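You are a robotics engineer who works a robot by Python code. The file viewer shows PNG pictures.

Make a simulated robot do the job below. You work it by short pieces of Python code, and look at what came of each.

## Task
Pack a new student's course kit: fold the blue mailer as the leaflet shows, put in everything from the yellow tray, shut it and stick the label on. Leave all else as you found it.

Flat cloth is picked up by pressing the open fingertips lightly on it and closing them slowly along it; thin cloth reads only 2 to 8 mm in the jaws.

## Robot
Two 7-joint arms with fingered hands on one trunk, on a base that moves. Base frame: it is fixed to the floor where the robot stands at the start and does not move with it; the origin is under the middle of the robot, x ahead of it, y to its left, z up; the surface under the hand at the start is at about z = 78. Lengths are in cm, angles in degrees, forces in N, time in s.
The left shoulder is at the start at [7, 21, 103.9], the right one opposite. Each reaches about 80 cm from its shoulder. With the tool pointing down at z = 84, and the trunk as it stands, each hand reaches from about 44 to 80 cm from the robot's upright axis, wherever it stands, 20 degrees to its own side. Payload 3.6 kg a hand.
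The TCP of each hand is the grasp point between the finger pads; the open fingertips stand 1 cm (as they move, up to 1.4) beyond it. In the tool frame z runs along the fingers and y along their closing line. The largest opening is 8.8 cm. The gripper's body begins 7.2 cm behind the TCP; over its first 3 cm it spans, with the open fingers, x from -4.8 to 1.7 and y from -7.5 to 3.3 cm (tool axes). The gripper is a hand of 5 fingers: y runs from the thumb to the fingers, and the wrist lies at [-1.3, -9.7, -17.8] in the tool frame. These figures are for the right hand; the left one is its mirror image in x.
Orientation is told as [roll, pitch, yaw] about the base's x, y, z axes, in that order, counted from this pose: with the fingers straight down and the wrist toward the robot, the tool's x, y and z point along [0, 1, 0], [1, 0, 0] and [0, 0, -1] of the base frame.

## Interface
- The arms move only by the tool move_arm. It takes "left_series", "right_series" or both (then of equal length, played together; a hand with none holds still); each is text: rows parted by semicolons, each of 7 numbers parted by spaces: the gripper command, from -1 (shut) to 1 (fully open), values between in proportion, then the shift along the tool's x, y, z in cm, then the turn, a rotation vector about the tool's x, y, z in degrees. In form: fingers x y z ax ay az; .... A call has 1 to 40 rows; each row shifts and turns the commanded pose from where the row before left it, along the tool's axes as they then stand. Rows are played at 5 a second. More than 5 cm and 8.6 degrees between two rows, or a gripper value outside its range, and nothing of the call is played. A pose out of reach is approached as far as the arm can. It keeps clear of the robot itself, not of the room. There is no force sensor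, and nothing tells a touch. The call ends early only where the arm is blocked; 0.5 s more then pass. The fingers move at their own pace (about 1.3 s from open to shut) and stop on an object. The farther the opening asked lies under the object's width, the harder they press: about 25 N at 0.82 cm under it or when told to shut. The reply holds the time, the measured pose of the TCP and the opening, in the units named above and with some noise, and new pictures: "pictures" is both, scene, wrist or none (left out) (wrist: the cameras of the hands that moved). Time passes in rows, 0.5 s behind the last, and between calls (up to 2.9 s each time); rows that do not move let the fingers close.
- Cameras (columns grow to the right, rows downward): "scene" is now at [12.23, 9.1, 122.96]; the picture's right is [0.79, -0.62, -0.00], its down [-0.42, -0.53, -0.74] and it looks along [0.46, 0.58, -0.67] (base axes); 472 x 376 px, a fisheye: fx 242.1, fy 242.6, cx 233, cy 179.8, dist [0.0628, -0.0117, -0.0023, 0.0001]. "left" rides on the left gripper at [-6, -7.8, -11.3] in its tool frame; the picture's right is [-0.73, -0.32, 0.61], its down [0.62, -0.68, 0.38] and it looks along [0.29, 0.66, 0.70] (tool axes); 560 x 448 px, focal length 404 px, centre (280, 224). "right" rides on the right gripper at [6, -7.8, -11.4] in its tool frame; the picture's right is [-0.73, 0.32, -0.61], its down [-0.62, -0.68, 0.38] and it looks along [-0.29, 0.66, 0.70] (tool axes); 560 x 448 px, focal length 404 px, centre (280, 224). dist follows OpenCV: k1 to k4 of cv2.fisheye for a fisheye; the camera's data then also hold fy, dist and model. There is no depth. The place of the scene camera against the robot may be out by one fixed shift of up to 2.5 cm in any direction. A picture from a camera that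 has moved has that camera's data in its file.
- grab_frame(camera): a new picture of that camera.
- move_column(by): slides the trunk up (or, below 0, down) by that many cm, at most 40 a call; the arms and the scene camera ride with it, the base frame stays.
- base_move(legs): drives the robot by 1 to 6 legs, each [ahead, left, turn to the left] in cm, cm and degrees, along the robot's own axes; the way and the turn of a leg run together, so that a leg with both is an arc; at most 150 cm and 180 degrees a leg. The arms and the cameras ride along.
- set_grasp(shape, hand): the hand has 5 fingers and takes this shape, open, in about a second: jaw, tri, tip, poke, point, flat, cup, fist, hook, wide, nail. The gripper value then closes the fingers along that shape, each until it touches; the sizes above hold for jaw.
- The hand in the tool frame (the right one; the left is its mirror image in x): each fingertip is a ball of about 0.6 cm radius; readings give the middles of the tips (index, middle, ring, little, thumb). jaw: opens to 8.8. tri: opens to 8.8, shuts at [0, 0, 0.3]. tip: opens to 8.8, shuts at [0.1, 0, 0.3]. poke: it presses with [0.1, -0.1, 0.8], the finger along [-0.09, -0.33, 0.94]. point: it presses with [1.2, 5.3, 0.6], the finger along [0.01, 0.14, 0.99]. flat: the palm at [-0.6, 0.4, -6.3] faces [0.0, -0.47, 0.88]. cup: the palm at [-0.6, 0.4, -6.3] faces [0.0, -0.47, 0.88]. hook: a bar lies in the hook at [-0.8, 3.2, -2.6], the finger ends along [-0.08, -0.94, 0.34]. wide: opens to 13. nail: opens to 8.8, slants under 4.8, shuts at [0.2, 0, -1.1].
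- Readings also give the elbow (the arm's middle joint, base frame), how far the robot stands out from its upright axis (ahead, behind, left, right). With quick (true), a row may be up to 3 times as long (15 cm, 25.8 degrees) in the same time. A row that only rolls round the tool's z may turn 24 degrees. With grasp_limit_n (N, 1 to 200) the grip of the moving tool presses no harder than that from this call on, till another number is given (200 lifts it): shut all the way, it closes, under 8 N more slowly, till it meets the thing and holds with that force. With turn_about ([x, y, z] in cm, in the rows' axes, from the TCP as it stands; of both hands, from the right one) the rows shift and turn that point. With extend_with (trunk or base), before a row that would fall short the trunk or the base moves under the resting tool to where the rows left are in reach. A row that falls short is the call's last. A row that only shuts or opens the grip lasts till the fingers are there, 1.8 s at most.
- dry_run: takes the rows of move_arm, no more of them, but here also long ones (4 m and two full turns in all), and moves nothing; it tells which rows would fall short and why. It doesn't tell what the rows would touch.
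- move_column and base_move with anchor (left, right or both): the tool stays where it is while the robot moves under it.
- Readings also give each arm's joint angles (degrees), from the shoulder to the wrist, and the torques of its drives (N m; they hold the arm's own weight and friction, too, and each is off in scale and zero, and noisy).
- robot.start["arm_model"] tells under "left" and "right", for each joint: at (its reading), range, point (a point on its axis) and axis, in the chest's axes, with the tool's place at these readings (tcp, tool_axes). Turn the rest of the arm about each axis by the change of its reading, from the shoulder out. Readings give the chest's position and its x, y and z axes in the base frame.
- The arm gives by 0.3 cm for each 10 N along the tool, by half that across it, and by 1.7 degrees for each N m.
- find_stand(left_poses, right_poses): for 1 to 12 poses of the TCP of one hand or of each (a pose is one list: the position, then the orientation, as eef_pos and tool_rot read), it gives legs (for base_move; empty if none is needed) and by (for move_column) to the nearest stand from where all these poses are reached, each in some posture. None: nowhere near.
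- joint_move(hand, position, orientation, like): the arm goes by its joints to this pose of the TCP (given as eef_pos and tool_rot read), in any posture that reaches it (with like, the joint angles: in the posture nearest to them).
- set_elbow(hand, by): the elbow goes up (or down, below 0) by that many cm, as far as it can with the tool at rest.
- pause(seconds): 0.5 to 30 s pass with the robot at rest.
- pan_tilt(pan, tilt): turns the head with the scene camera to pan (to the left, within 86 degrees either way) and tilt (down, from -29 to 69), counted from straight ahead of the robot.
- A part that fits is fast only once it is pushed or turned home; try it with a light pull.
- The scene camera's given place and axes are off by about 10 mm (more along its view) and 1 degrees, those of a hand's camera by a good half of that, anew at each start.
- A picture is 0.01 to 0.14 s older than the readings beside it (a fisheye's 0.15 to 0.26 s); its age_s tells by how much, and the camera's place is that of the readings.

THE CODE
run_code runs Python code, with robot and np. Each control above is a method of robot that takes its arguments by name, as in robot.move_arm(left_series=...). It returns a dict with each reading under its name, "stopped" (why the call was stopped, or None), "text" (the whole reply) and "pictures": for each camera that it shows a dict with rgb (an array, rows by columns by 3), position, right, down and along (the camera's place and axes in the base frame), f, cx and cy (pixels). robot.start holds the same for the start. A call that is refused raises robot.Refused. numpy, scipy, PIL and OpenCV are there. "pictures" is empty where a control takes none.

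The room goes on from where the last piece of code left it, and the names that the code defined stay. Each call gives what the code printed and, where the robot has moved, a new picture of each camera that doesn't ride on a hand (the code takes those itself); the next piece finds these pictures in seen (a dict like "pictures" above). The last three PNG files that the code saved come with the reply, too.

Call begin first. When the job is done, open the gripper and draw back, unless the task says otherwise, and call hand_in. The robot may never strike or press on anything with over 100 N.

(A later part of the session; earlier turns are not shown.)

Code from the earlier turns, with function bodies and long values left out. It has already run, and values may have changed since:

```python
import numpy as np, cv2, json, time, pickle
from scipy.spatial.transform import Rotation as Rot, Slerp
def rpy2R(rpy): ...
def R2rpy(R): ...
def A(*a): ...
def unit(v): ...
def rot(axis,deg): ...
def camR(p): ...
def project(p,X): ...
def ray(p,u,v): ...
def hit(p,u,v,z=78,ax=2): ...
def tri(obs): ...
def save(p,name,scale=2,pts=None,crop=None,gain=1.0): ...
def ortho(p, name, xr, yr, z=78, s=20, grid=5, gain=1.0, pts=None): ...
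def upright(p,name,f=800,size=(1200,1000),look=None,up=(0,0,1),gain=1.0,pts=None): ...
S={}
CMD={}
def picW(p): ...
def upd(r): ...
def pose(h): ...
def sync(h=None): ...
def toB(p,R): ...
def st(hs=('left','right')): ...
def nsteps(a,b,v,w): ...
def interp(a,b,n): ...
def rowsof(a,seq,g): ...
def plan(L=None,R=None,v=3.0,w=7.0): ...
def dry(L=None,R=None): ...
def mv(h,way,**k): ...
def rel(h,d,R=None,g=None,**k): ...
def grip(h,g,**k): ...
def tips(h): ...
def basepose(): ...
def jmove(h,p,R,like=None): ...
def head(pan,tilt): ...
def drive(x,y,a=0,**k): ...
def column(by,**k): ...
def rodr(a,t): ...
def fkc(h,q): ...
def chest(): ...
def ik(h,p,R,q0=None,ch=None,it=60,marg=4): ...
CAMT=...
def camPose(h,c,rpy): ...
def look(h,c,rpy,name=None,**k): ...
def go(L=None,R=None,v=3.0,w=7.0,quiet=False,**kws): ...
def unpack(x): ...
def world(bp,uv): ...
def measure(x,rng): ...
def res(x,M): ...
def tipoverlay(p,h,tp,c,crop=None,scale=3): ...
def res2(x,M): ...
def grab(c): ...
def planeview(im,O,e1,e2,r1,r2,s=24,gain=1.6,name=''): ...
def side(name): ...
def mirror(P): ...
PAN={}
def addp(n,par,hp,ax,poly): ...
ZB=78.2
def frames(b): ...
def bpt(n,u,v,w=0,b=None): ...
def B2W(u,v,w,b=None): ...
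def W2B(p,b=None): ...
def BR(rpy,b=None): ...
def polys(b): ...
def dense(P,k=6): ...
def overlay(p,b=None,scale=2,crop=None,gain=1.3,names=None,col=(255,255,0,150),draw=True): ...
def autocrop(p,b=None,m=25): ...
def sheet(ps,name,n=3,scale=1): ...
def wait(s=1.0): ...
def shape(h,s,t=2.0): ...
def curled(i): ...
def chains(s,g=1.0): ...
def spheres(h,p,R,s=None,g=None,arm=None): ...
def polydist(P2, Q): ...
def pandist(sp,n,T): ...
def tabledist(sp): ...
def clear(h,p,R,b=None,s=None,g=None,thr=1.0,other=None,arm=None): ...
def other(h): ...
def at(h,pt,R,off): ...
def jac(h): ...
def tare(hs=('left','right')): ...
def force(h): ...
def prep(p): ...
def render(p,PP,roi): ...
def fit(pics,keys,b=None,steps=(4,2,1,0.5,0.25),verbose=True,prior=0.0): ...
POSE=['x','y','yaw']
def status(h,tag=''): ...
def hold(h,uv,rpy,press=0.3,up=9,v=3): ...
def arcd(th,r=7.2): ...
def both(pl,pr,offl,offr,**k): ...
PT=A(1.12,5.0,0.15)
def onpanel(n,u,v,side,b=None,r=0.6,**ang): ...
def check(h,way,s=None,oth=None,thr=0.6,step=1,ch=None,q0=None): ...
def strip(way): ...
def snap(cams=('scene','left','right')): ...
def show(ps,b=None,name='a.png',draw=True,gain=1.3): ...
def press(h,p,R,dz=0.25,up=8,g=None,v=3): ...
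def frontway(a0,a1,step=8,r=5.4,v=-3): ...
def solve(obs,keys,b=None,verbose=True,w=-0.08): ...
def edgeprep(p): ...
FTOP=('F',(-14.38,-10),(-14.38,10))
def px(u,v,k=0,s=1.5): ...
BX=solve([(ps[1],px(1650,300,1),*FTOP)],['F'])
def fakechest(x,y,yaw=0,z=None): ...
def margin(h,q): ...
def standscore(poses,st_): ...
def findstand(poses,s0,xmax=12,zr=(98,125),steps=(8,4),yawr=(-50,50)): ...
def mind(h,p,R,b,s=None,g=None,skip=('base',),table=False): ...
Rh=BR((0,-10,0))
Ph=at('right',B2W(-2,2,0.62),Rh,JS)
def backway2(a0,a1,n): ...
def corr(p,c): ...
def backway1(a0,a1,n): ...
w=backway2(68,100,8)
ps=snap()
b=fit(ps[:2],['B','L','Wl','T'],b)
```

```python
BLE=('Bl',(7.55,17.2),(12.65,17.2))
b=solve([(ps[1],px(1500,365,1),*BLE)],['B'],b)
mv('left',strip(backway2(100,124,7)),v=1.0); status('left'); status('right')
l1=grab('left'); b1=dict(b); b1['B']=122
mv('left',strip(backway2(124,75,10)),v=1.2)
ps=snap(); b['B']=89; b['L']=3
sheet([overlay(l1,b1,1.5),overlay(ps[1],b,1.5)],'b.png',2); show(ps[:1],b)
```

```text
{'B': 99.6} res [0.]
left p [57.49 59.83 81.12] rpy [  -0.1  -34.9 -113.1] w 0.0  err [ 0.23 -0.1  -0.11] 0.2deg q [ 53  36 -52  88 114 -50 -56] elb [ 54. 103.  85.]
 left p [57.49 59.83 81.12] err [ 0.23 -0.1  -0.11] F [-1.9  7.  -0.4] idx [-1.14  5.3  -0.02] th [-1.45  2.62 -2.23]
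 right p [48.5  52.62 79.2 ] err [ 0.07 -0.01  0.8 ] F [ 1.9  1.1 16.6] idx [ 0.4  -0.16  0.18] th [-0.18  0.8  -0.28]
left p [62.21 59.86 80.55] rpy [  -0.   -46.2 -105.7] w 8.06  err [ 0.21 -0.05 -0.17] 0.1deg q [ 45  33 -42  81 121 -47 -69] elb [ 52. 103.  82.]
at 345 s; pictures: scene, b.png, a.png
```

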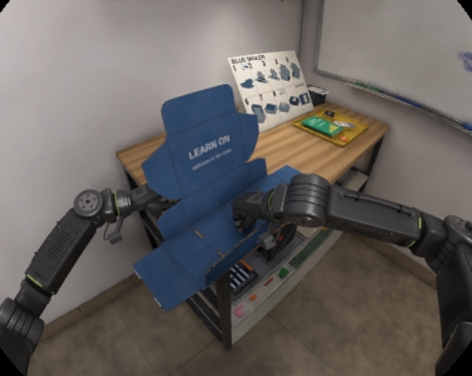

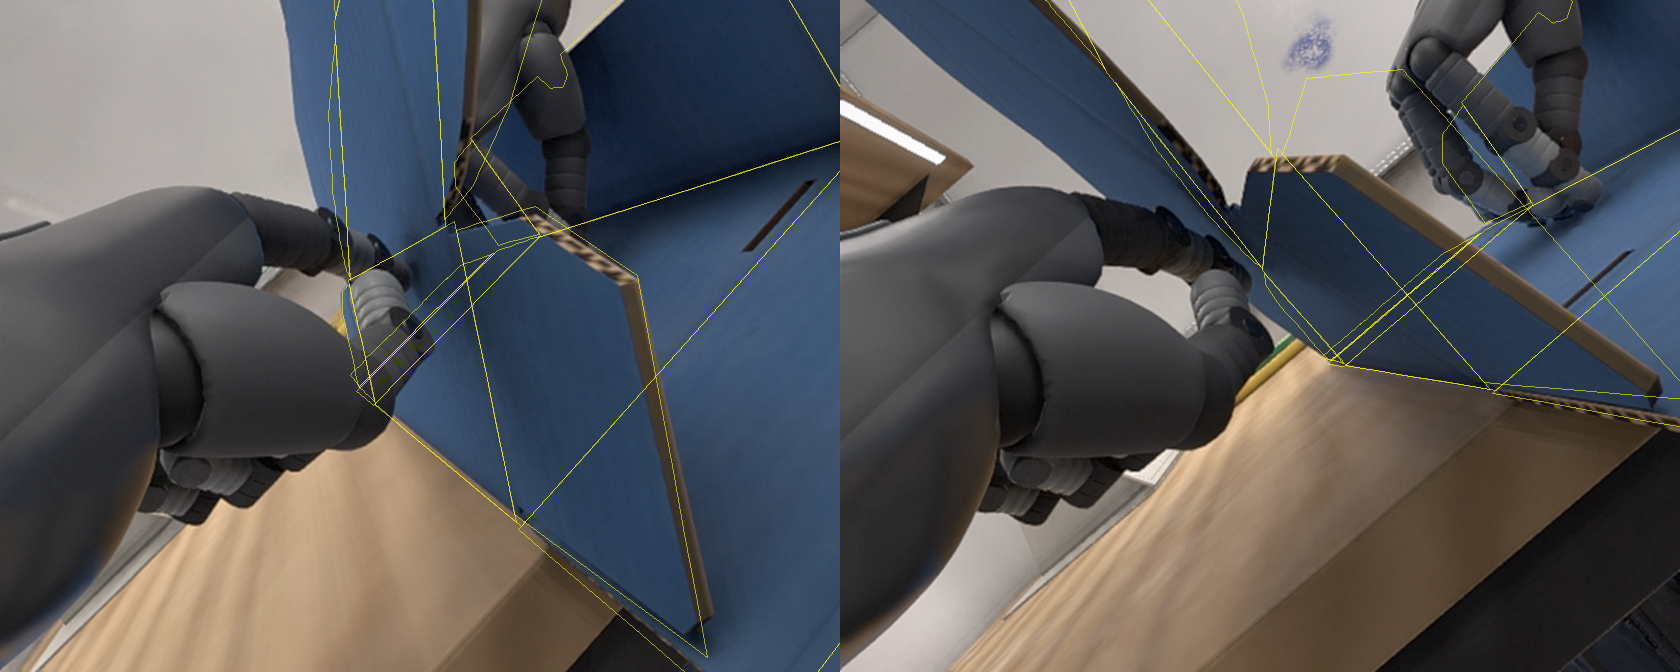

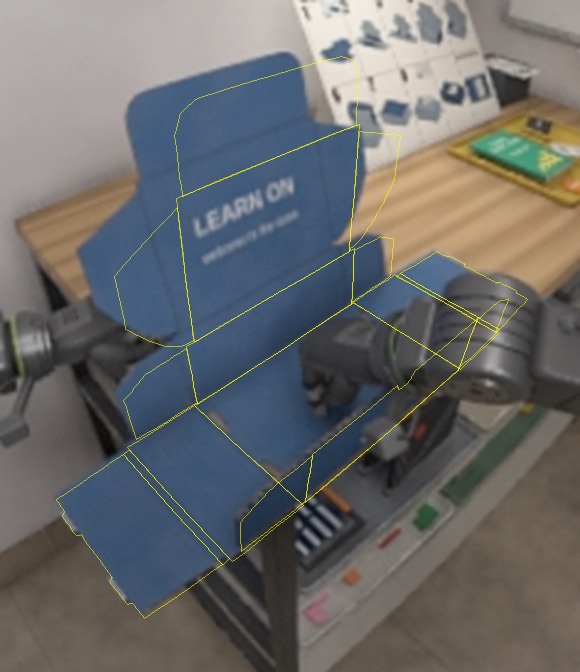

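```python
rel('left',(2.5,3,0),v=1); wait(2)
ps=snap(); b.update(B=72,L=3,Wl=2,T=0); b=fit(ps[:2],['B','L','Wl','T'],b); show(ps[:2],b)
```

```text
left p [64.6  62.83 80.52] rpy [  -0.   -46.2 -105.7] w 8.06  err [ 0.09 -0.08 -0.2 ] 0.1deg q [ 45  36 -40  78 125 -52 -73] elb [ 53. 104.  83.]
fit 13155 {'x': 50.69, 'y': 50.34, 'yaw': 2.7, 'z': 78.2, 'F': 84.4, 'B': 72.0, 'L': 3.5, 'T': 8.5, 'Wl': 8.5}
at 348 s; pictures: scene, a.png
```

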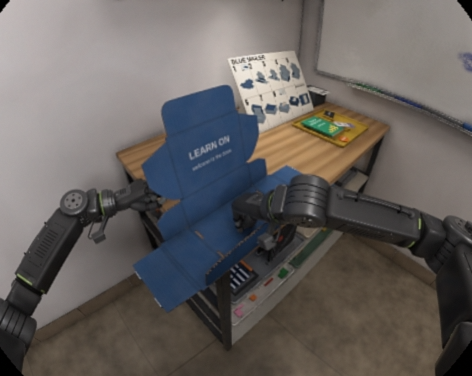

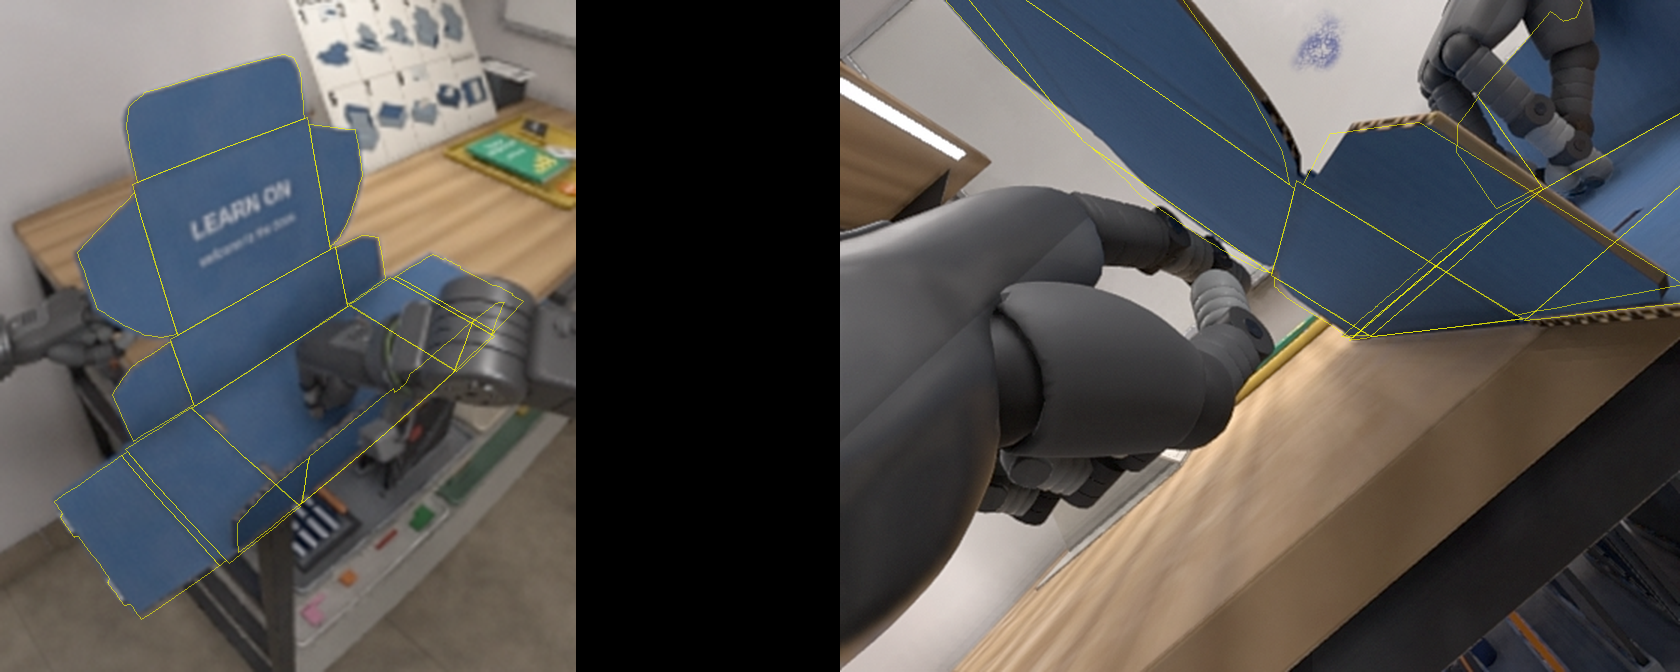

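```python
BX.update(B=73,L=3.5,T=4,Wl=6)
def backway2(a0,a1,n):
    out=[]
    for a in np.linspace(a0,a1,n):
        P,bb=onpanel('B',13.3,6.0,-1,B=a); bb['B']=max(a,BX['B'])
        R=BR((0,-50+15*np.clip((a-60)/60,0,1.5),-106-10*np.clip((a-60)/60,0,1)))
        out.append((at('left',P,R,PT),R,None,bb))
    return out
w=backway2(65,139,18); check('left',w[-1:],oth=other('left'))
mv('left',strip(w),v=1.2); status('left'); status('right')
l1=grab('left'); s1=grab('scene'); b1=dict(BX); b1.update(B=137,L=-20)
mv('left',strip(backway2(139,65,14)),v=1.2); wait(1)
ps=snap(); b=dict(BX); b.update(B=85,L=0)
b=fit(ps[:2],['B','L','T'],b)
sheet([overlay(l1,b1,1.5),overlay(ps[1],b,1.5)],'b.png',2); show([s1,ps[0]],b)
```

```text
0 [56.2 60.1 80.4] ik 0.0 0.0 [ 53  35 -52  91 106 -52 -50] {'B': 'index 0.0', 'L': 'index 0.6', 'other': 'index-index 3.4'}
left p [56.63 60.14 80.54] rpy [  -0.4  -30.6 -112.8] w 8.06  err [0.45 0.07 0.11] 0.6deg q [ 55  36 -55  91 109 -50 -51] elb [ 55. 103.  87.]
 left p [56.63 60.14 80.54] err [0.45 0.07 0.11] F [0.9 7.4 2.9] idx [-0.98  5.45 -0.17] th [-1.45  2.62 -2.23]
 right p [48.49 52.63 79.19] err [ 0.06 -0.01  0.79] F [ 2.6  0.3 16.2] idx [ 0.4  -0.16  0.18] th [-0.18  0.8  -0.28]
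left p [62.92 59.69 79.51] rpy [   0.1  -48.7 -104.1] w 0.0  err [ 0.16 -0.17 -0.28] 0.1deg q [ 42  31 -39  79 122 -47 -74] elb [ 52. 102.  82.]
fit 13487 {'x': 50.69, 'y': 50.34, 'yaw': 2.7, 'z': 78.2, 'F': 84.4, 'B': 93.0, 'L': -4.0, 'T': 4.0, 'Wl': 6.0}
at 357 s; pictures: scene, b.png, a.png
```

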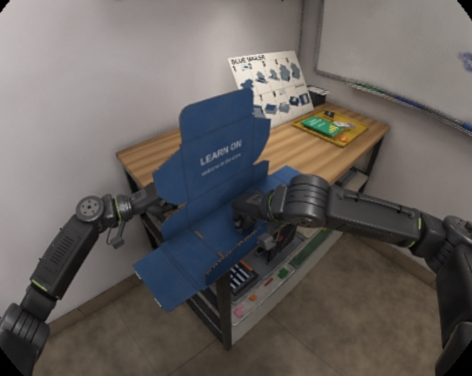

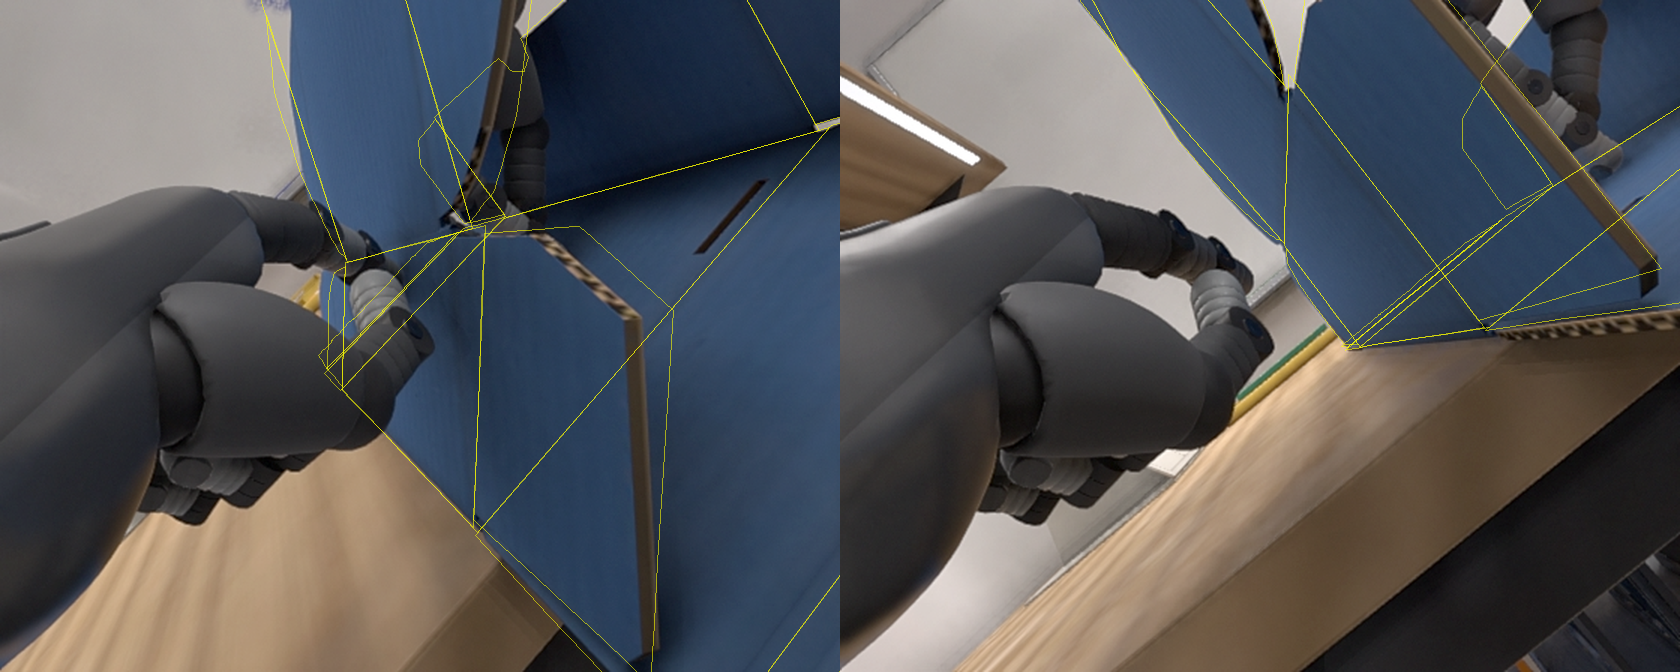

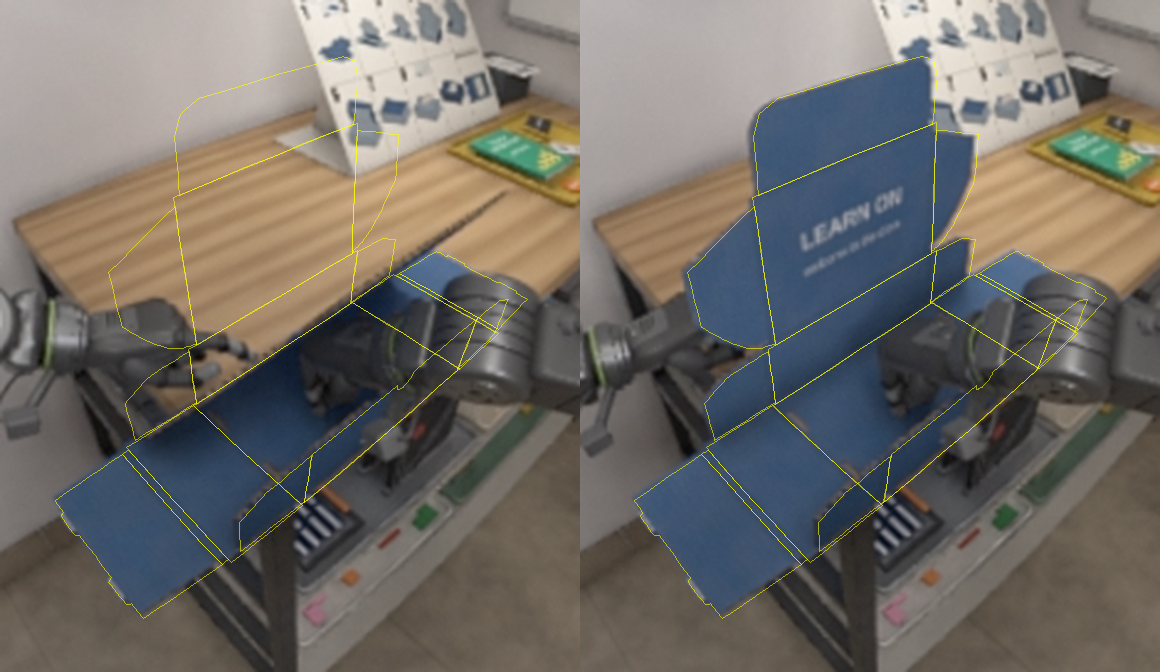

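```python
BX.update(B=92,L=-3,T=2)
lib11=r'''
def clearcost(h,p,R,T,s,g=None,oth=None,target=(),want=0.8,tipr=2.2,tip=None,ignore=()):
    sp=spheres(h,p,R,s,g); c=0
    near=np.linalg.norm(sp[:,:3]-tip,axis=1)<tipr if tip is not None else np.zeros(len(sp),bool)
    for n in PAN:
        if n in ignore: continue
        d=pandist(sp,n,T); wv=np.where(near,(0.0 if n in target else 0.4),want); c+=(np.maximum(wv-d,0)**2).max()*1.0+(np.maximum(wv-d,0)**2).sum()*0.1
    c+=(np.maximum(want-tabledist(sp),0)**2*(~near)).max()*2
    if oth is not None:
        D=(np.linalg.norm(sp[:,None,:3]-oth[None,:,:3],axis=2)-sp[:,None,3]-oth[None,:,3]).min(); c+=max(2.0-D,0)**2
    return c
def optway(h,cts,s,off,nom,oth=None,target=(),lam=2e-4,mu=1e-4,g=None,useik=True,ch=None,passes=1,q0=None,want=0.8,start=None,ignore=()):
    # cts: list of (point, boxstate); nom: rpy or list of rpy in box frame
    nom=np.array(nom,float); nom=np.tile(nom,(len(cts),1)) if nom.ndim==1 else nom
    out=[]; prev=None if start is None else np.array(start,float); q=np.array(S[h+'_joint angles']) if q0 is None else q0
    for k,(P,bb) in enumerate(cts):
        T=frames(bb)
        def f(r):
            R=BR(r); p=at(h,P,R,off)
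            c=clearcost(h,p,R,T,s,g,oth,target,want,tip=P,ignore=ignore)+mu*((r-nom[k])**2).sum()
            if prev is not None: c+=lam*((r-prev)**2).sum()*4
            if useik:
                qq,ep,er,_=ik(h,p,R,q,ch=ch,it=20,marg=1); c+=max(7-margin(h,qq),0)**2*0.01+ep+er*0.3
            return c
        r=nom[k].copy() if prev is None else prev.copy(); best=f(r)
        for d in (8,4,2):
            for it in range(6):
                imp=False
                for i in range(3):
                    for sg in (1,-1):
                        t=r.copy(); t[i]+=sg*d; c=f(t)
                        if c<best-1e-4: r,best,imp=t,c,True; break
                if not imp: break
        prev=r; R=BR(r); p=at(h,P,R,off); out.append((p,R,g,bb,r.copy()))
        if useik: q=ik(h,p,R,q,ch=ch,it=30)[0]
    print('rpy',[tuple(int(v) for v in o[4]) for o in out])
    return out
def stand(x,y,a,z):
    drive(x,y,a)
    if abs(z-S['chest position'][2])>1: column(z-S['chest position'][2])
'''
open('lib11.py','w').write(lib11); exec(lib11)
go(L=(CMD['left'][0]+A(2,12,4),None),R=(CMD['right'][0]+A(0,0,10),None),v=2)
go(L=(A(58,84,92),rpy2R([0,-20,-80])),R=(A(40,42,95),rpy2R([0,0,5])))
column(10); drive(0,56,-5); st()
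sc=head(0,45); ps=snap(); BX=fit(ps,POSE+['B','L','T']); show(ps)
```

```text
left p [64.84 71.73 83.52] rpy [   0.   -48.7 -103.9] w 0.0  err [ 0.08 -0.13 -0.27] 0.2deg q [ 35  49 -30  90 133 -53 -73] elb [ 51. 112.  84.]
right p [48.35 52.56 88.28] rpy [ -0.2 -10.    2.9] w 0.0  err [-0.08 -0.07 -0.12] 0.3deg q [ 75  48 -64 120  62 -68  36] elb [12. 36. 95.]
left p [58.07 83.89 92.  ] rpy [  0.  -19.7 -79.8] w 0.0  err [ 0.07 -0.11  0.  ] 0.4deg q [ 43  92 -32 132 106 -41  -9] elb [ 46. 126. 101.]
right p [39.93 41.97 95.01] rpy [0.2 0.  5.2] w 0.0  err [-0.07 -0.03  0.01] 0.3deg q [ 95  64 -72 111  94 -74  11] elb [  3.  35. 103.]
chest [-21.67, 85.13, 109.92] None
base [-0.19 56.08 -4.7 ] None
left p [ 43.55  75.39 102.02] rpy [ -0.1 -19.8 -51.8] w 0.0  err [0. 0. 0.] 0.0deg q [ 42  92 -30 132 107 -41  -9] elb [ 13. 107. 111.]
right p [ 47.53  29.97 105.14] rpy [ 0.1  0.1 33.2] w 0.0  err [0. 0. 0.] 0.0deg q [ 96  64 -73 111  94 -73  11] elb [ 18.   7. 112.]
fit 20337 {'x': 50.56, 'y': 50.28, 'yaw': 3.0, 'z': 78.2, 'F': 84.4, 'B': 92.5, 'L': -3.0, 'T': 5.5, 'Wl': 6.0}
at 368 s; pictures: scene, a.png
```

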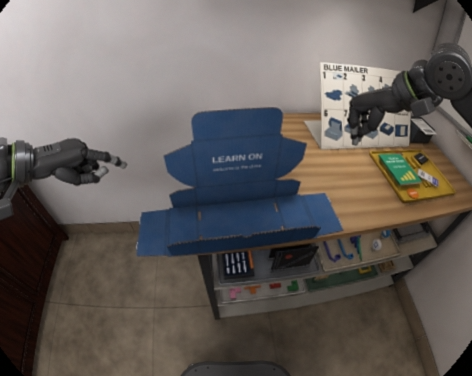

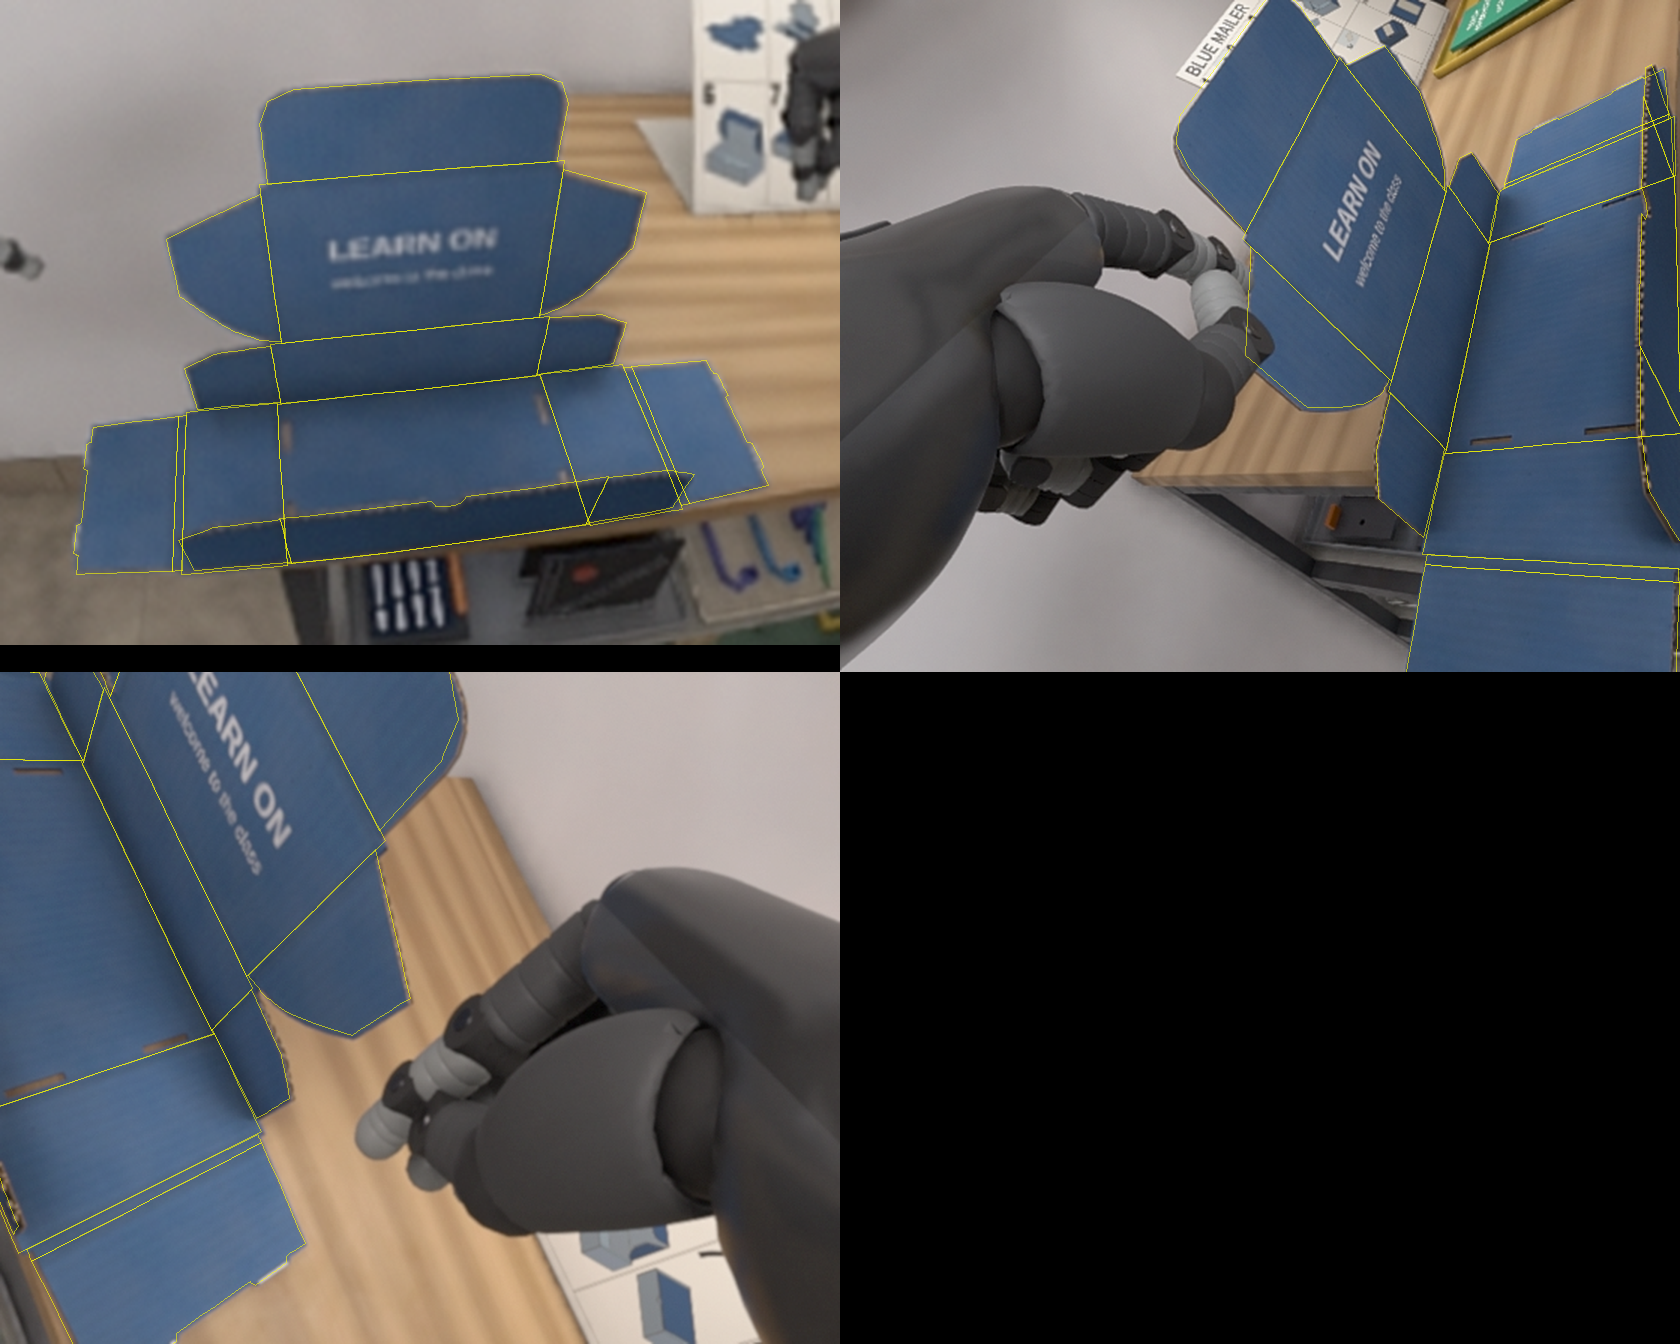

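```python
shape('right','jaw',0)
Rh=BR((0,0,70)); Ph=B2W(-1.0,-4.2,0.95)
print(clear('right',Ph,Rh,thr=2),ik('right',Ph,Rh)[:3])
oth=spheres('right',Ph,Rh,'jaw',1)
def earcts(n,angs,r=5.4,hgt=4.0):
    sg=1 if n[1]=='l' else -1; su=-1 if n[0]=='F' else 1
    out=[]
    for a in angs:
        P,bb=onpanel(n,su*(7.15+hgt),sg*(10.5+r),-1,**{n:a}); bb[n]=max(a,BX[n]); out.append((P,bb))
    return out
t=time.time()
angs=[-15,0,20,40,60,80,100,115,130]
wB=optway('left',earcts('Bl',angs),'point',PT,[(0,-25,y) for y in (-105,-105,-100,-90,-78,-68,-62,-60,-60)],oth,target=('Bl',))
check('left',wB,oth=oth,thr=0.8); print(time.time()-t)
wF=optway('left',earcts('Fl',angs),'point',PT,[(0,-20,y) for y in (-30,-30,-30,-35,-45,-50,-55,-60,-60)],oth,target=('Fl',))
check('left',wF,oth=oth,thr=0.8)
```

```text
{'base': 'middle 0.1', 'Sr': 'thumb 1.4', 'table': 'middle 0.3'} (array([ 67.87,  37.72, -82.68,  93.57,  89.09, -51.13, -28.82]), np.float64(3.9601205531894754e-14), np.float64(3.152174187959704e-14))
rpy [(10, -23, -97), (4, -19, -97), (4, -19, -97), (4, -19, -97), (4, -19, -95), (4, -19, -93), (4, -19, -89), (4, -23, -85), (4, -29, -81)]
0 [60.3 70.9 80.7] ik 0.0 0.0 [ 53  40 -52  59 120 -70 -94] {}
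1 [58.9 71.3 80.8] ik 0.0 0.0 [ 59  42 -62  60 123 -72 -89] {'Bl': 'index -0.0'}
2 [57.  71.1 80.7] ik 0.0 0.0 [ 56  45 -61  67 123 -69 -87] {'Bl': 'index -0.1'}
3 [55.3 70.3 80.7] ik 0.0 0.0 [ 53  47 -59  74 121 -67 -84] {'Bl': 'index -0.1'}
4 [53.8 69.  80.6] ik 0.0 0.0 [ 49  49 -56  81 118 -62 -78] {'Bl': 'index -0.1'}
5 [52.8 67.4 80.6] ik 0.0 0.0 [ 47  49 -54  86 114 -59 -73] {'Bl': 'index -0.1'}
6 [52.3 65.5 80.5] ik 0.0 0.0 [ 44  49 -53  91 108 -54 -65] {'Bl': 'index -0.1'}
7 [52.3 64.1 80.2] ik 0.0 0.0 [ 38  47 -47  93 105 -50 -62] {'Bl': 'index -0.0', 'Wl': 'palm 0.8'}
8 [52.7 62.6 79.8] ik 0.0 0.0 [ 30  43 -39  94 103 -47 -64] {'Bl': 'index -0.0'}
3.619035482406616
rpy [(-16, -22, -38), (-14, -22, -38), (-12, -22, -38), (-10, -22, -38), (-8, -22, -38), (-8, -22, -40), (-8, -22, -42), (-8, -22, -44), (-10, -22, -52)]
0 [37.  68.8 79.9] ik 0.0 0.0 [ 12  81 -54 137   1 -16  73] {}
1 [38.3 69.3 80.1] ik 0.0 0.0 [ 14  80 -54 136   6 -17  69] {'Fl': 'index -0.0'}
2 [40.2 69.3 80.3] ik 0.0 0.0 [ 18  78 -55 134  12 -19  62] {'Fl': 'index -0.1'}
3 [42.  68.7 80.5] ik 0.0 0.0 [ 22  75 -56 133  17 -23  56] {'Fl': 'index -0.1'}
4 [43.4 67.5 80.7] ik 0.0 0.0 [ 24  70 -55 132  19 -28  53] {'Fl': 'index -0.1'}
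5 [44.5 66.  80.8] ik 0.0 0.0 [ 28  67 -57 129  25 -29  47] {'Fl': 'index -0.1'}
6 [45.  64.3 80.8] ik 0.0 0.0 [ 30  63 -58 128  29 -30  42] {'Fl': 'index -0.0'}
7 [45.  63.  80.8] ik 0.0 0.0 [ 32  61 -59 127  31 -31  39] {'Fl': 'index -0.0'}
8 [45.1 62.  80.7] ik 0.0 0.0 [ 41  62 -67 122  52 -24  20] {'Fl': 'index -0.0'}
at 369 s; pictures: scene
```

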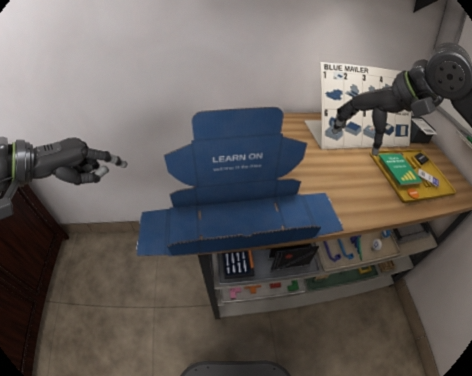

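```python
def earway(h,n,angs,way,angs0,r=5.4,hgt=4.0):
    rp=np.array([w[4] for w in way]); out=[]
    for a,(P,bb) in zip(angs,earcts(n,angs,r,hgt)):
        R=BR([np.interp(a,angs0,rp[:,i]) for i in range(3)]); out.append((at(h,P,R,PT),R,None,bb))
    return out
def rng(a,b,d=10): return list(np.linspace(a,b,int(np.ceil(abs(b-a)/d))+1))
press('right',Ph,Rh,dz=0.6,up=11)
w=earway('left','Bl',rng(-15,120),wB,angs)
mv('left',[(w[0][0]+A(0,8,10),w[0][1]),(w[0][0]+A(0,5,0),w[0][1]),w[0][:2]],quiet=True); tare(['left'])
mv('left',strip(w),v=1.2); status('left'); status('right')
p1=snap(); b1=dict(BX); b1['Bl']=120
mv('left',strip(earway('left','Bl',rng(120,55),wB,angs)),v=1.2,quiet=True)
p2=snap(); b=dict(BX); b['Bl']=85
sheet([overlay(p1[1],b1,1.5),overlay(p1[2],b1,1.5),overlay(p2[1],b,1.5),overlay(p2[2],b,1.5)],'a.png',2)
```

```text
press right p [49.82 45.94 79.07] err [ 0.04 -0.1   0.52] F [ 1.   0.6 10.2] idx [0.52 4.89 0.18] th [ 0.1  -4.99  0.14]
left p [52.43 63.56 80.2 ] rpy [  4.3 -24.9 -80.7] w 8.07  err [ 0.05 -0.02  0.13] 0.3deg q [ 47  51 -63  94 116 -39 -67] elb [26. 97. 97.]
 left p [52.43 63.56 80.2 ] err [ 0.05 -0.02  0.13] F [-1.2  1.2  2.4] idx [-1.15  5.13 -0.04] th [-1.45  2.62 -2.23]
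 right p [49.83 45.98 79.1 ] err [ 0.04 -0.06  0.55] F [ 0.5  1.6 12.8] idx [0.52 4.89 0.18] th [ 0.1  -4.99  0.14]
at 384 s; pictures: scene, a.png
```

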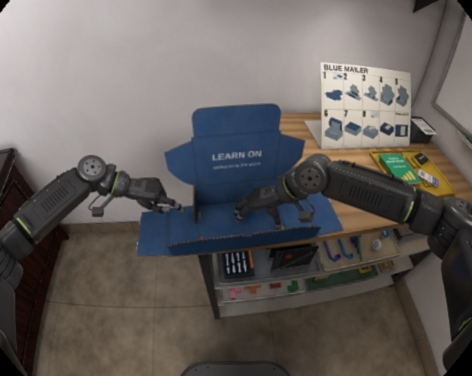

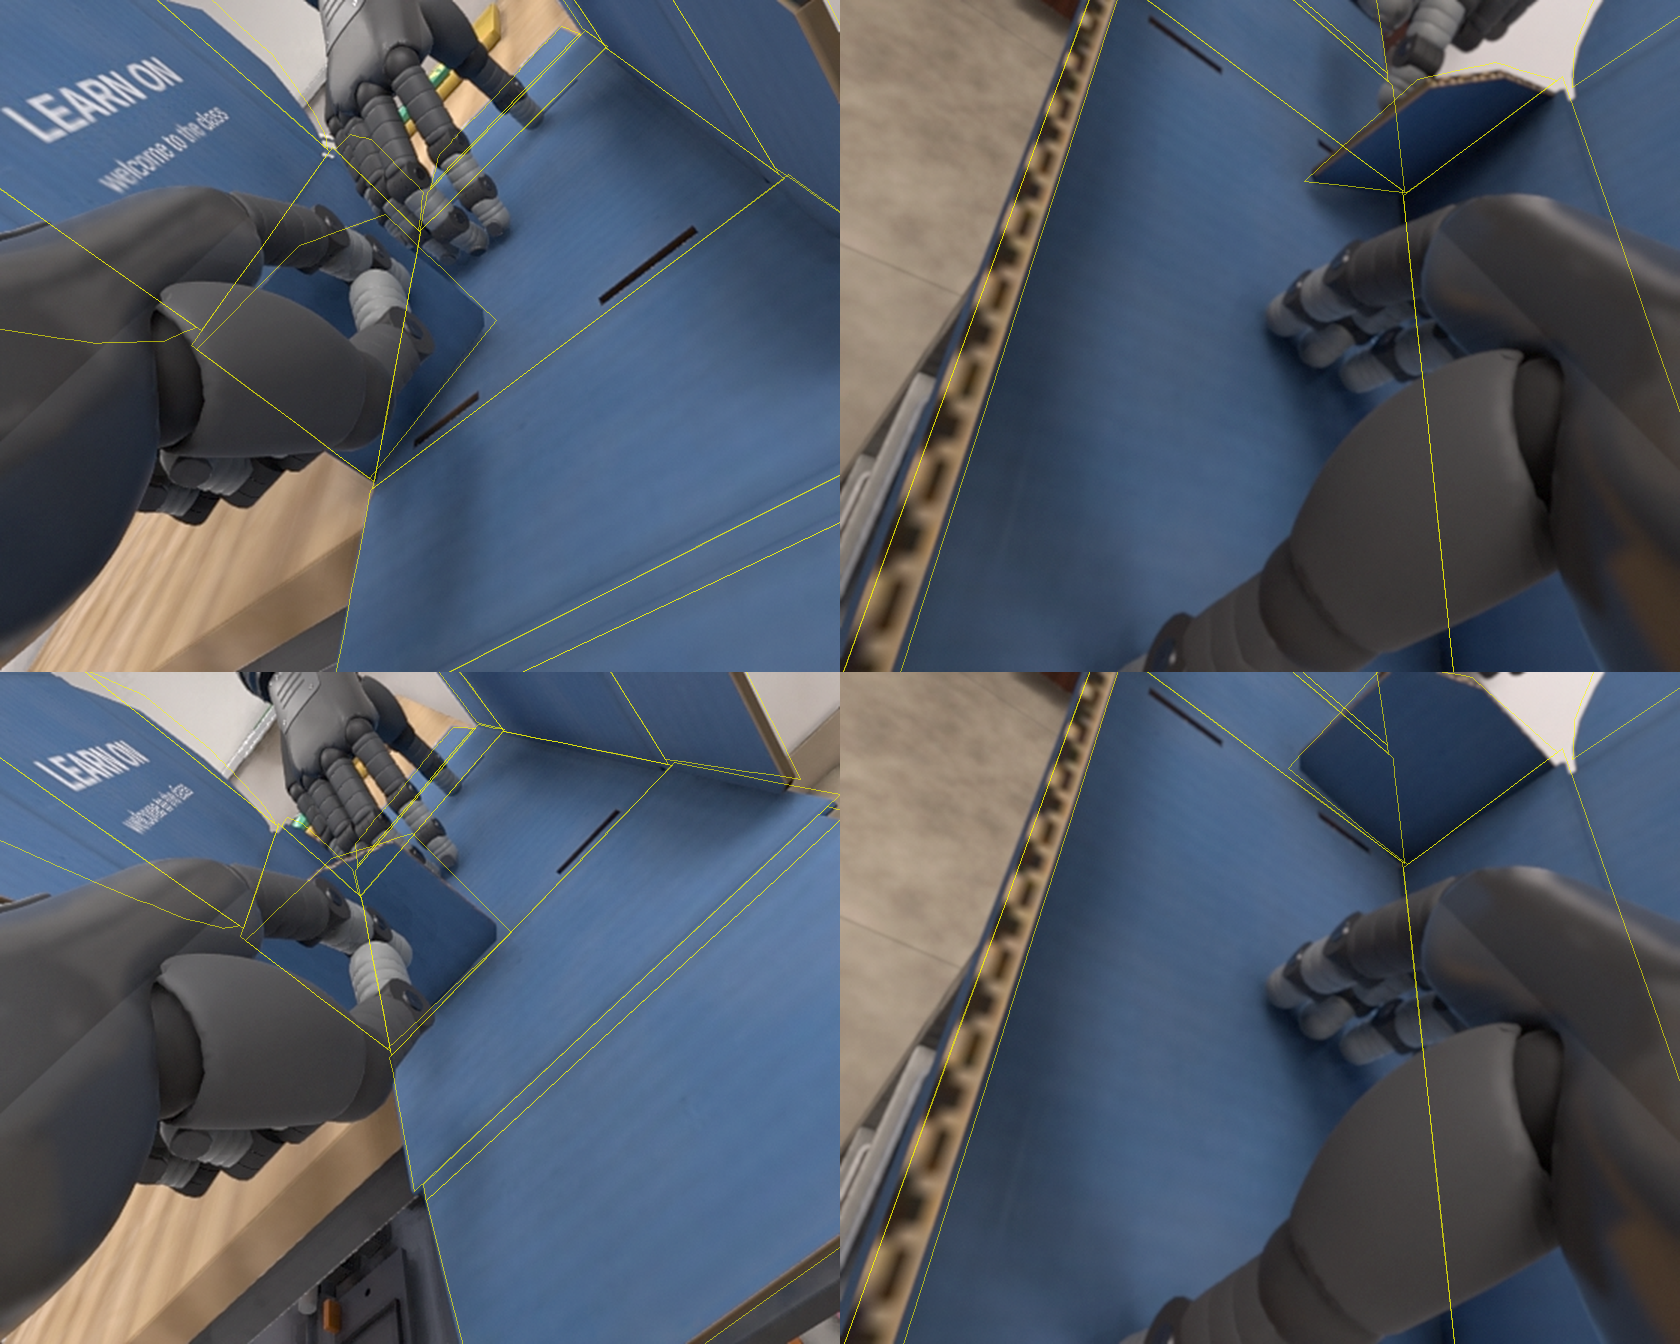

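```python
b=solve([(p2[2],px(1345,707,3),*BLE),(p2[1],px(460,890,2),*BLE),(p2[2],px(1299,762,3),'Bl',(7.85,17.2))],['Bl','B'],b); BX.update(Bl=b['Bl'],B=b['B'])
w=earway('left','Fl',rng(-15,120),wF,angs)
rel('left',(0,7,8),quiet=True)
mv('left',[(w[0][0]+A(0,5,11),w[0][1]),(w[0][0]+A(-1,1,5),w[0][1]),w[0][:2]],quiet=True); tare(['left'])
mv('left',strip(w),v=1.2); status('left'); status('right')
p1=snap(); b1=dict(BX); b1['Fl']=120
mv('left',strip(earway('left','Fl',rng(120,55),wF,angs)),v=1.2,quiet=True)
p2=snap(); b=dict(BX); b['Fl']=87
sheet([overlay(p1[1],b1,1.5),overlay(p1[2],b1,1.5),overlay(p2[1],b,1.5),overlay(p2[2],b,1.5)],'a.png',2); show(p2[:1],b,'b.png')
```

```text
{'Bl': 85.55, 'B': 90.68} res [-1.6 -2.2 -1.  -1.7]
NOTE: ['left hand out of reach, approached as far as the arm can: row 9 (row 9: joint 4 at its end (1 is at the shoulder); short by 1.2 cm and 0.0 degrees)']
STOPPED: None
left p [37.06 73.27 89.73] rpy [-15.9 -22.2 -35.3] w 8.07  err [0.07 4.46 9.78] 0.3deg q [ 48 100 -73 144  57  -9  34] elb [ 10. 107. 112.]
left p [45.08 62.6  80.87] rpy [ -8.9 -22.2 -43.6] w 8.07  err [ 0.03 -0.01  0.09] 0.3deg q [  71   64 -104  125   10  -21   73] elb [ 26. 101. 104.]
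 left p [45.08 62.6  80.87] err [ 0.03 -0.01  0.09] F [-7.7 11.8 -0.4] idx [-1.15  5.13 -0.04] th [-1.45  2.62 -2.23]
 right p [49.85 45.97 79.08] err [ 0.06 -0.06  0.53] F [ 0.8  1.1 12.3] idx [0.52 4.89 0.18] th [ 0.05 -5.17  0.1 ]
at 396 s; pictures: scene, a.png, b.png
```

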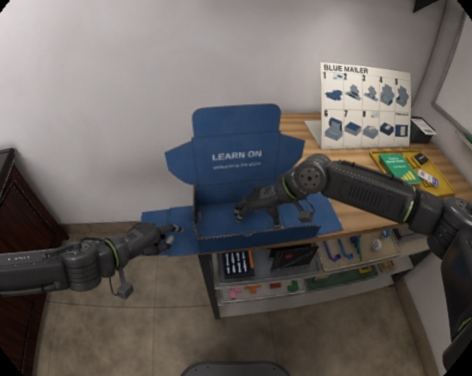

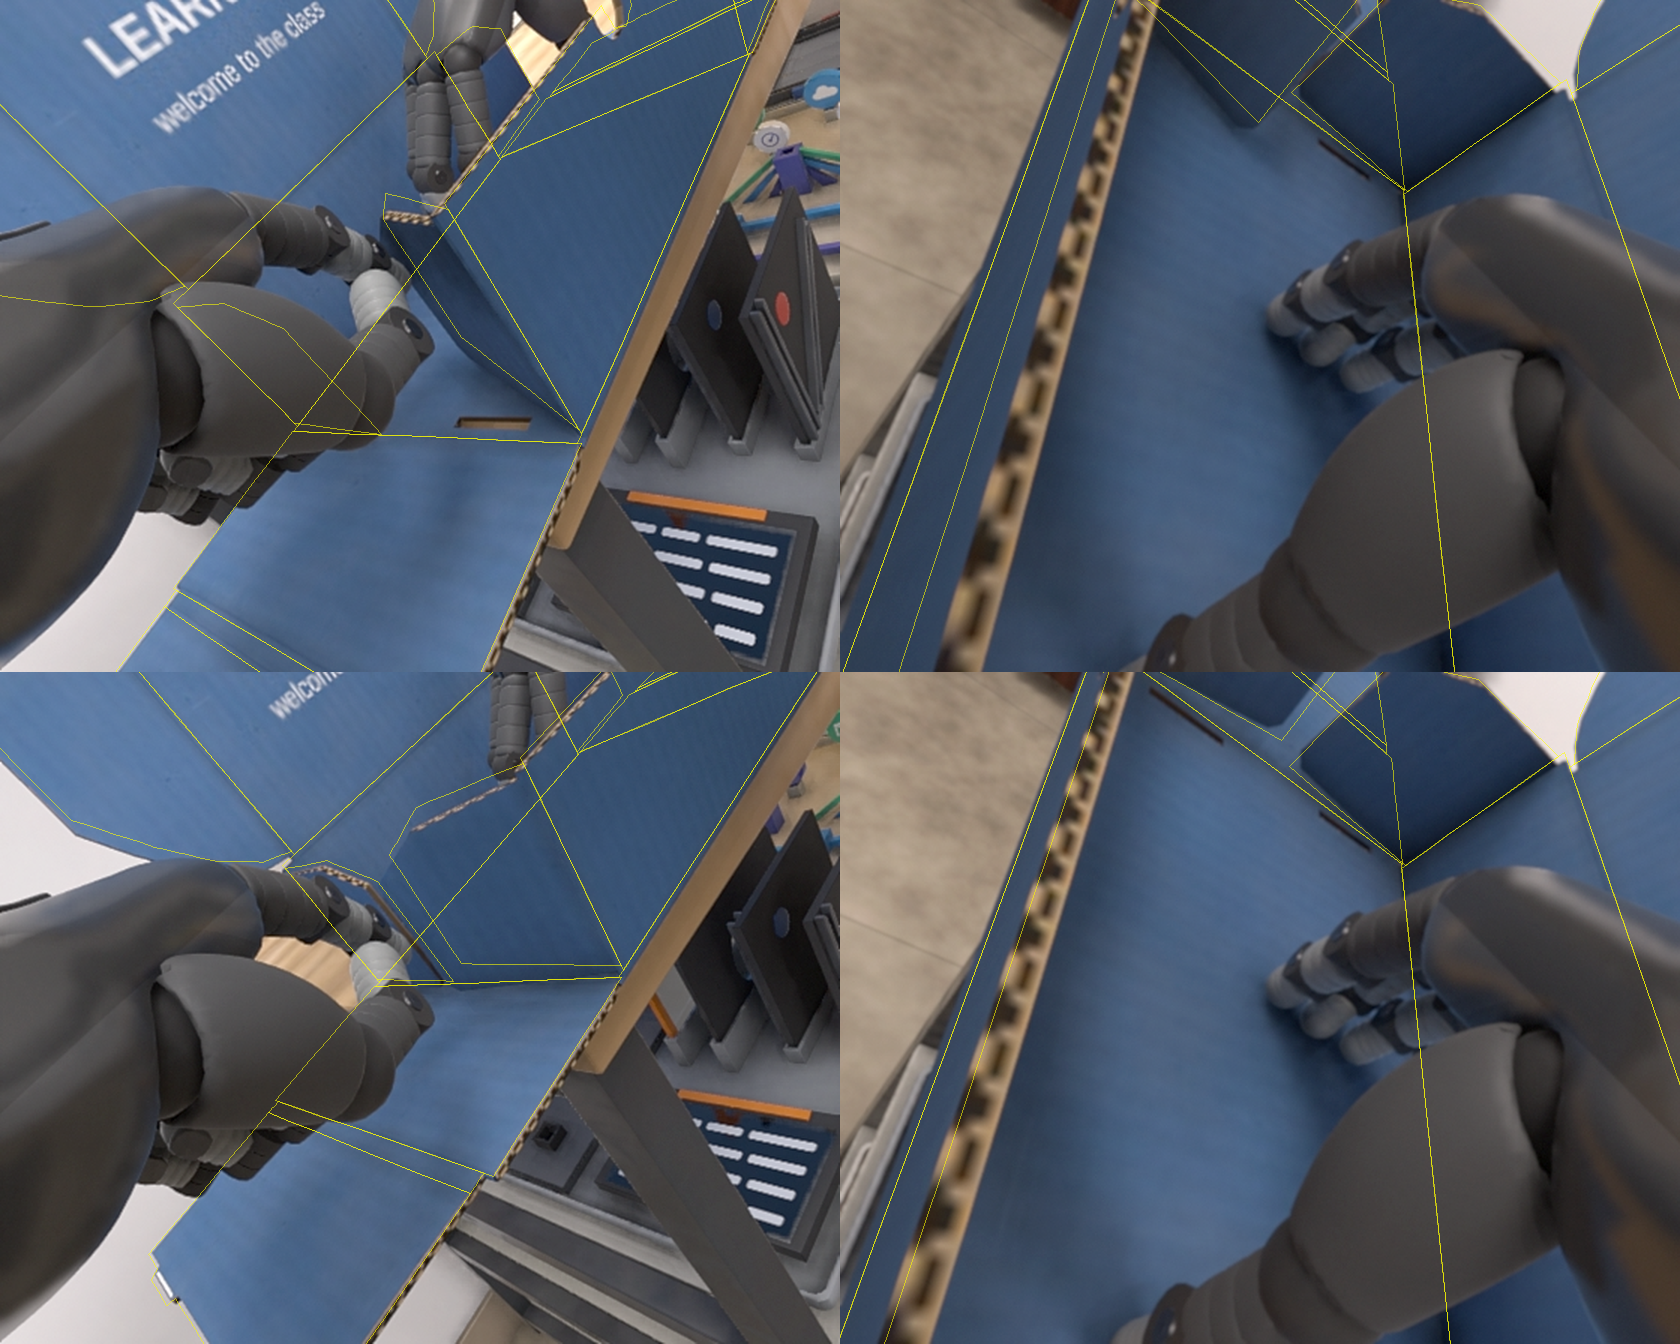

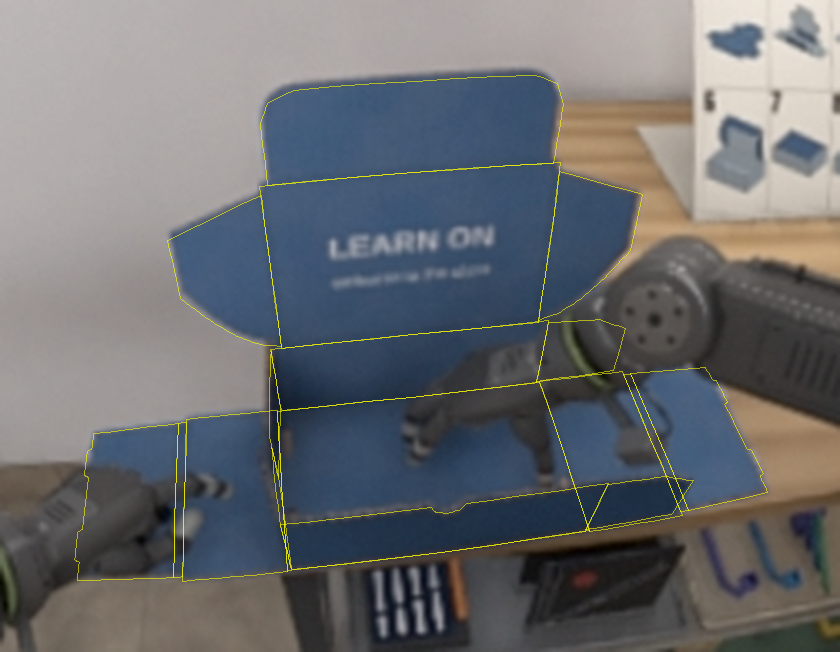

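```python
_go=go
class Stop(Exception): pass
def go(*a,soft=False,**k):
    ok=_go(*a,**k)
    if not ok and not soft: raise Stop('move stopped')
    return ok
FLE=('Fl',(-7.55,17.2),(-12.65,17.2))
b=solve([(p2[2],px(1300,700,3),*FLE),(p2[1],px(413,829,2),'Fl',(-13.98,14.75)),(p2[2],px(1020,960,3),*FTOP)],['Fl','F'],b); BX.update(Fl=b['Fl'],F=b['F'])
mv('left',strip(earway('left','Fl',rng(55,129),wF,angs)),v=1.2,quiet=True)
mv('left',strip(earway('left','Fl',rng(129,55),wF,angs)),v=1.2,quiet=True)
rel('left',(0,0,9),quiet=True)
def topview(h,u,v,yaw,z=22,pitch=14):
    # put the box point (u,v,5) into the clear part of the hand picture
    R=BR((0,pitch,yaw)); d=R@(CAMT[h][1].T@unit([0.33*(1 if h=='left' else -1),-0.08,1])); c=B2W(u,v,5)-d*z
    p=c-R@CAMT[h][0]; return p,R
p,R=topview('left',0,10.5,-50); print(p,ik('left',p,R)[:3],clear('left',p,R,thr=3,other=other('left')))
```

```text
{'Fl': 79.85, 'F': 85.49} res [ 0.5 -5.3 -5.1 -0.6]
[52.31 67.12 91.02] (array([  99.06,   47.98, -100.2 ,  102.88,   90.06,  -62.82,   13.3 ]), np.float64(2.3832327871173822e-14), np.float64(2.2175727443721457e-14)) {'L': 'index 2.8', 'Wl': 'ring -0.8'}
at 404 s; pictures: scene
```

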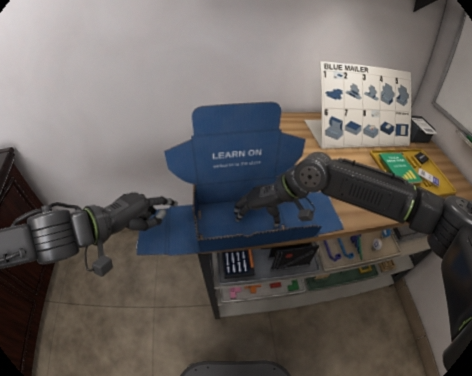

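```python
def safe(h,p,R,thr=1.5,g=None):
    c=clear(h,p,R,thr=thr,other=other(h),g=g); q=ik(h,p,R)
    bad=[k for k,v in c.items() if float(v.split()[-1])<thr]
    if bad or q[1]>0.3: print('UNSAFE',c,q[:3]); raise Stop('unsafe')
def lookb(h,c,rpy):
    R=BR(rpy); p=B2W(*c)-R@CAMT[h][0]; safe(h,p,R); mv(h,(p,R),quiet=True); wait(0.5); return grab(h)
l=lookb('left',(-12,10.8,23),(0,6,-14))
overlay(l,None,2.5).save('a.png'); ortho(l,'b.png',(40,60),(54,68),z=ZB+6.8,s=50,grid=1,gain=1.4,pts=[B2W(u,10.5,0) for u in (-7,-3,0,3,7)])
```

```text
at 408 s; pictures: scene, a.png, b.png
```

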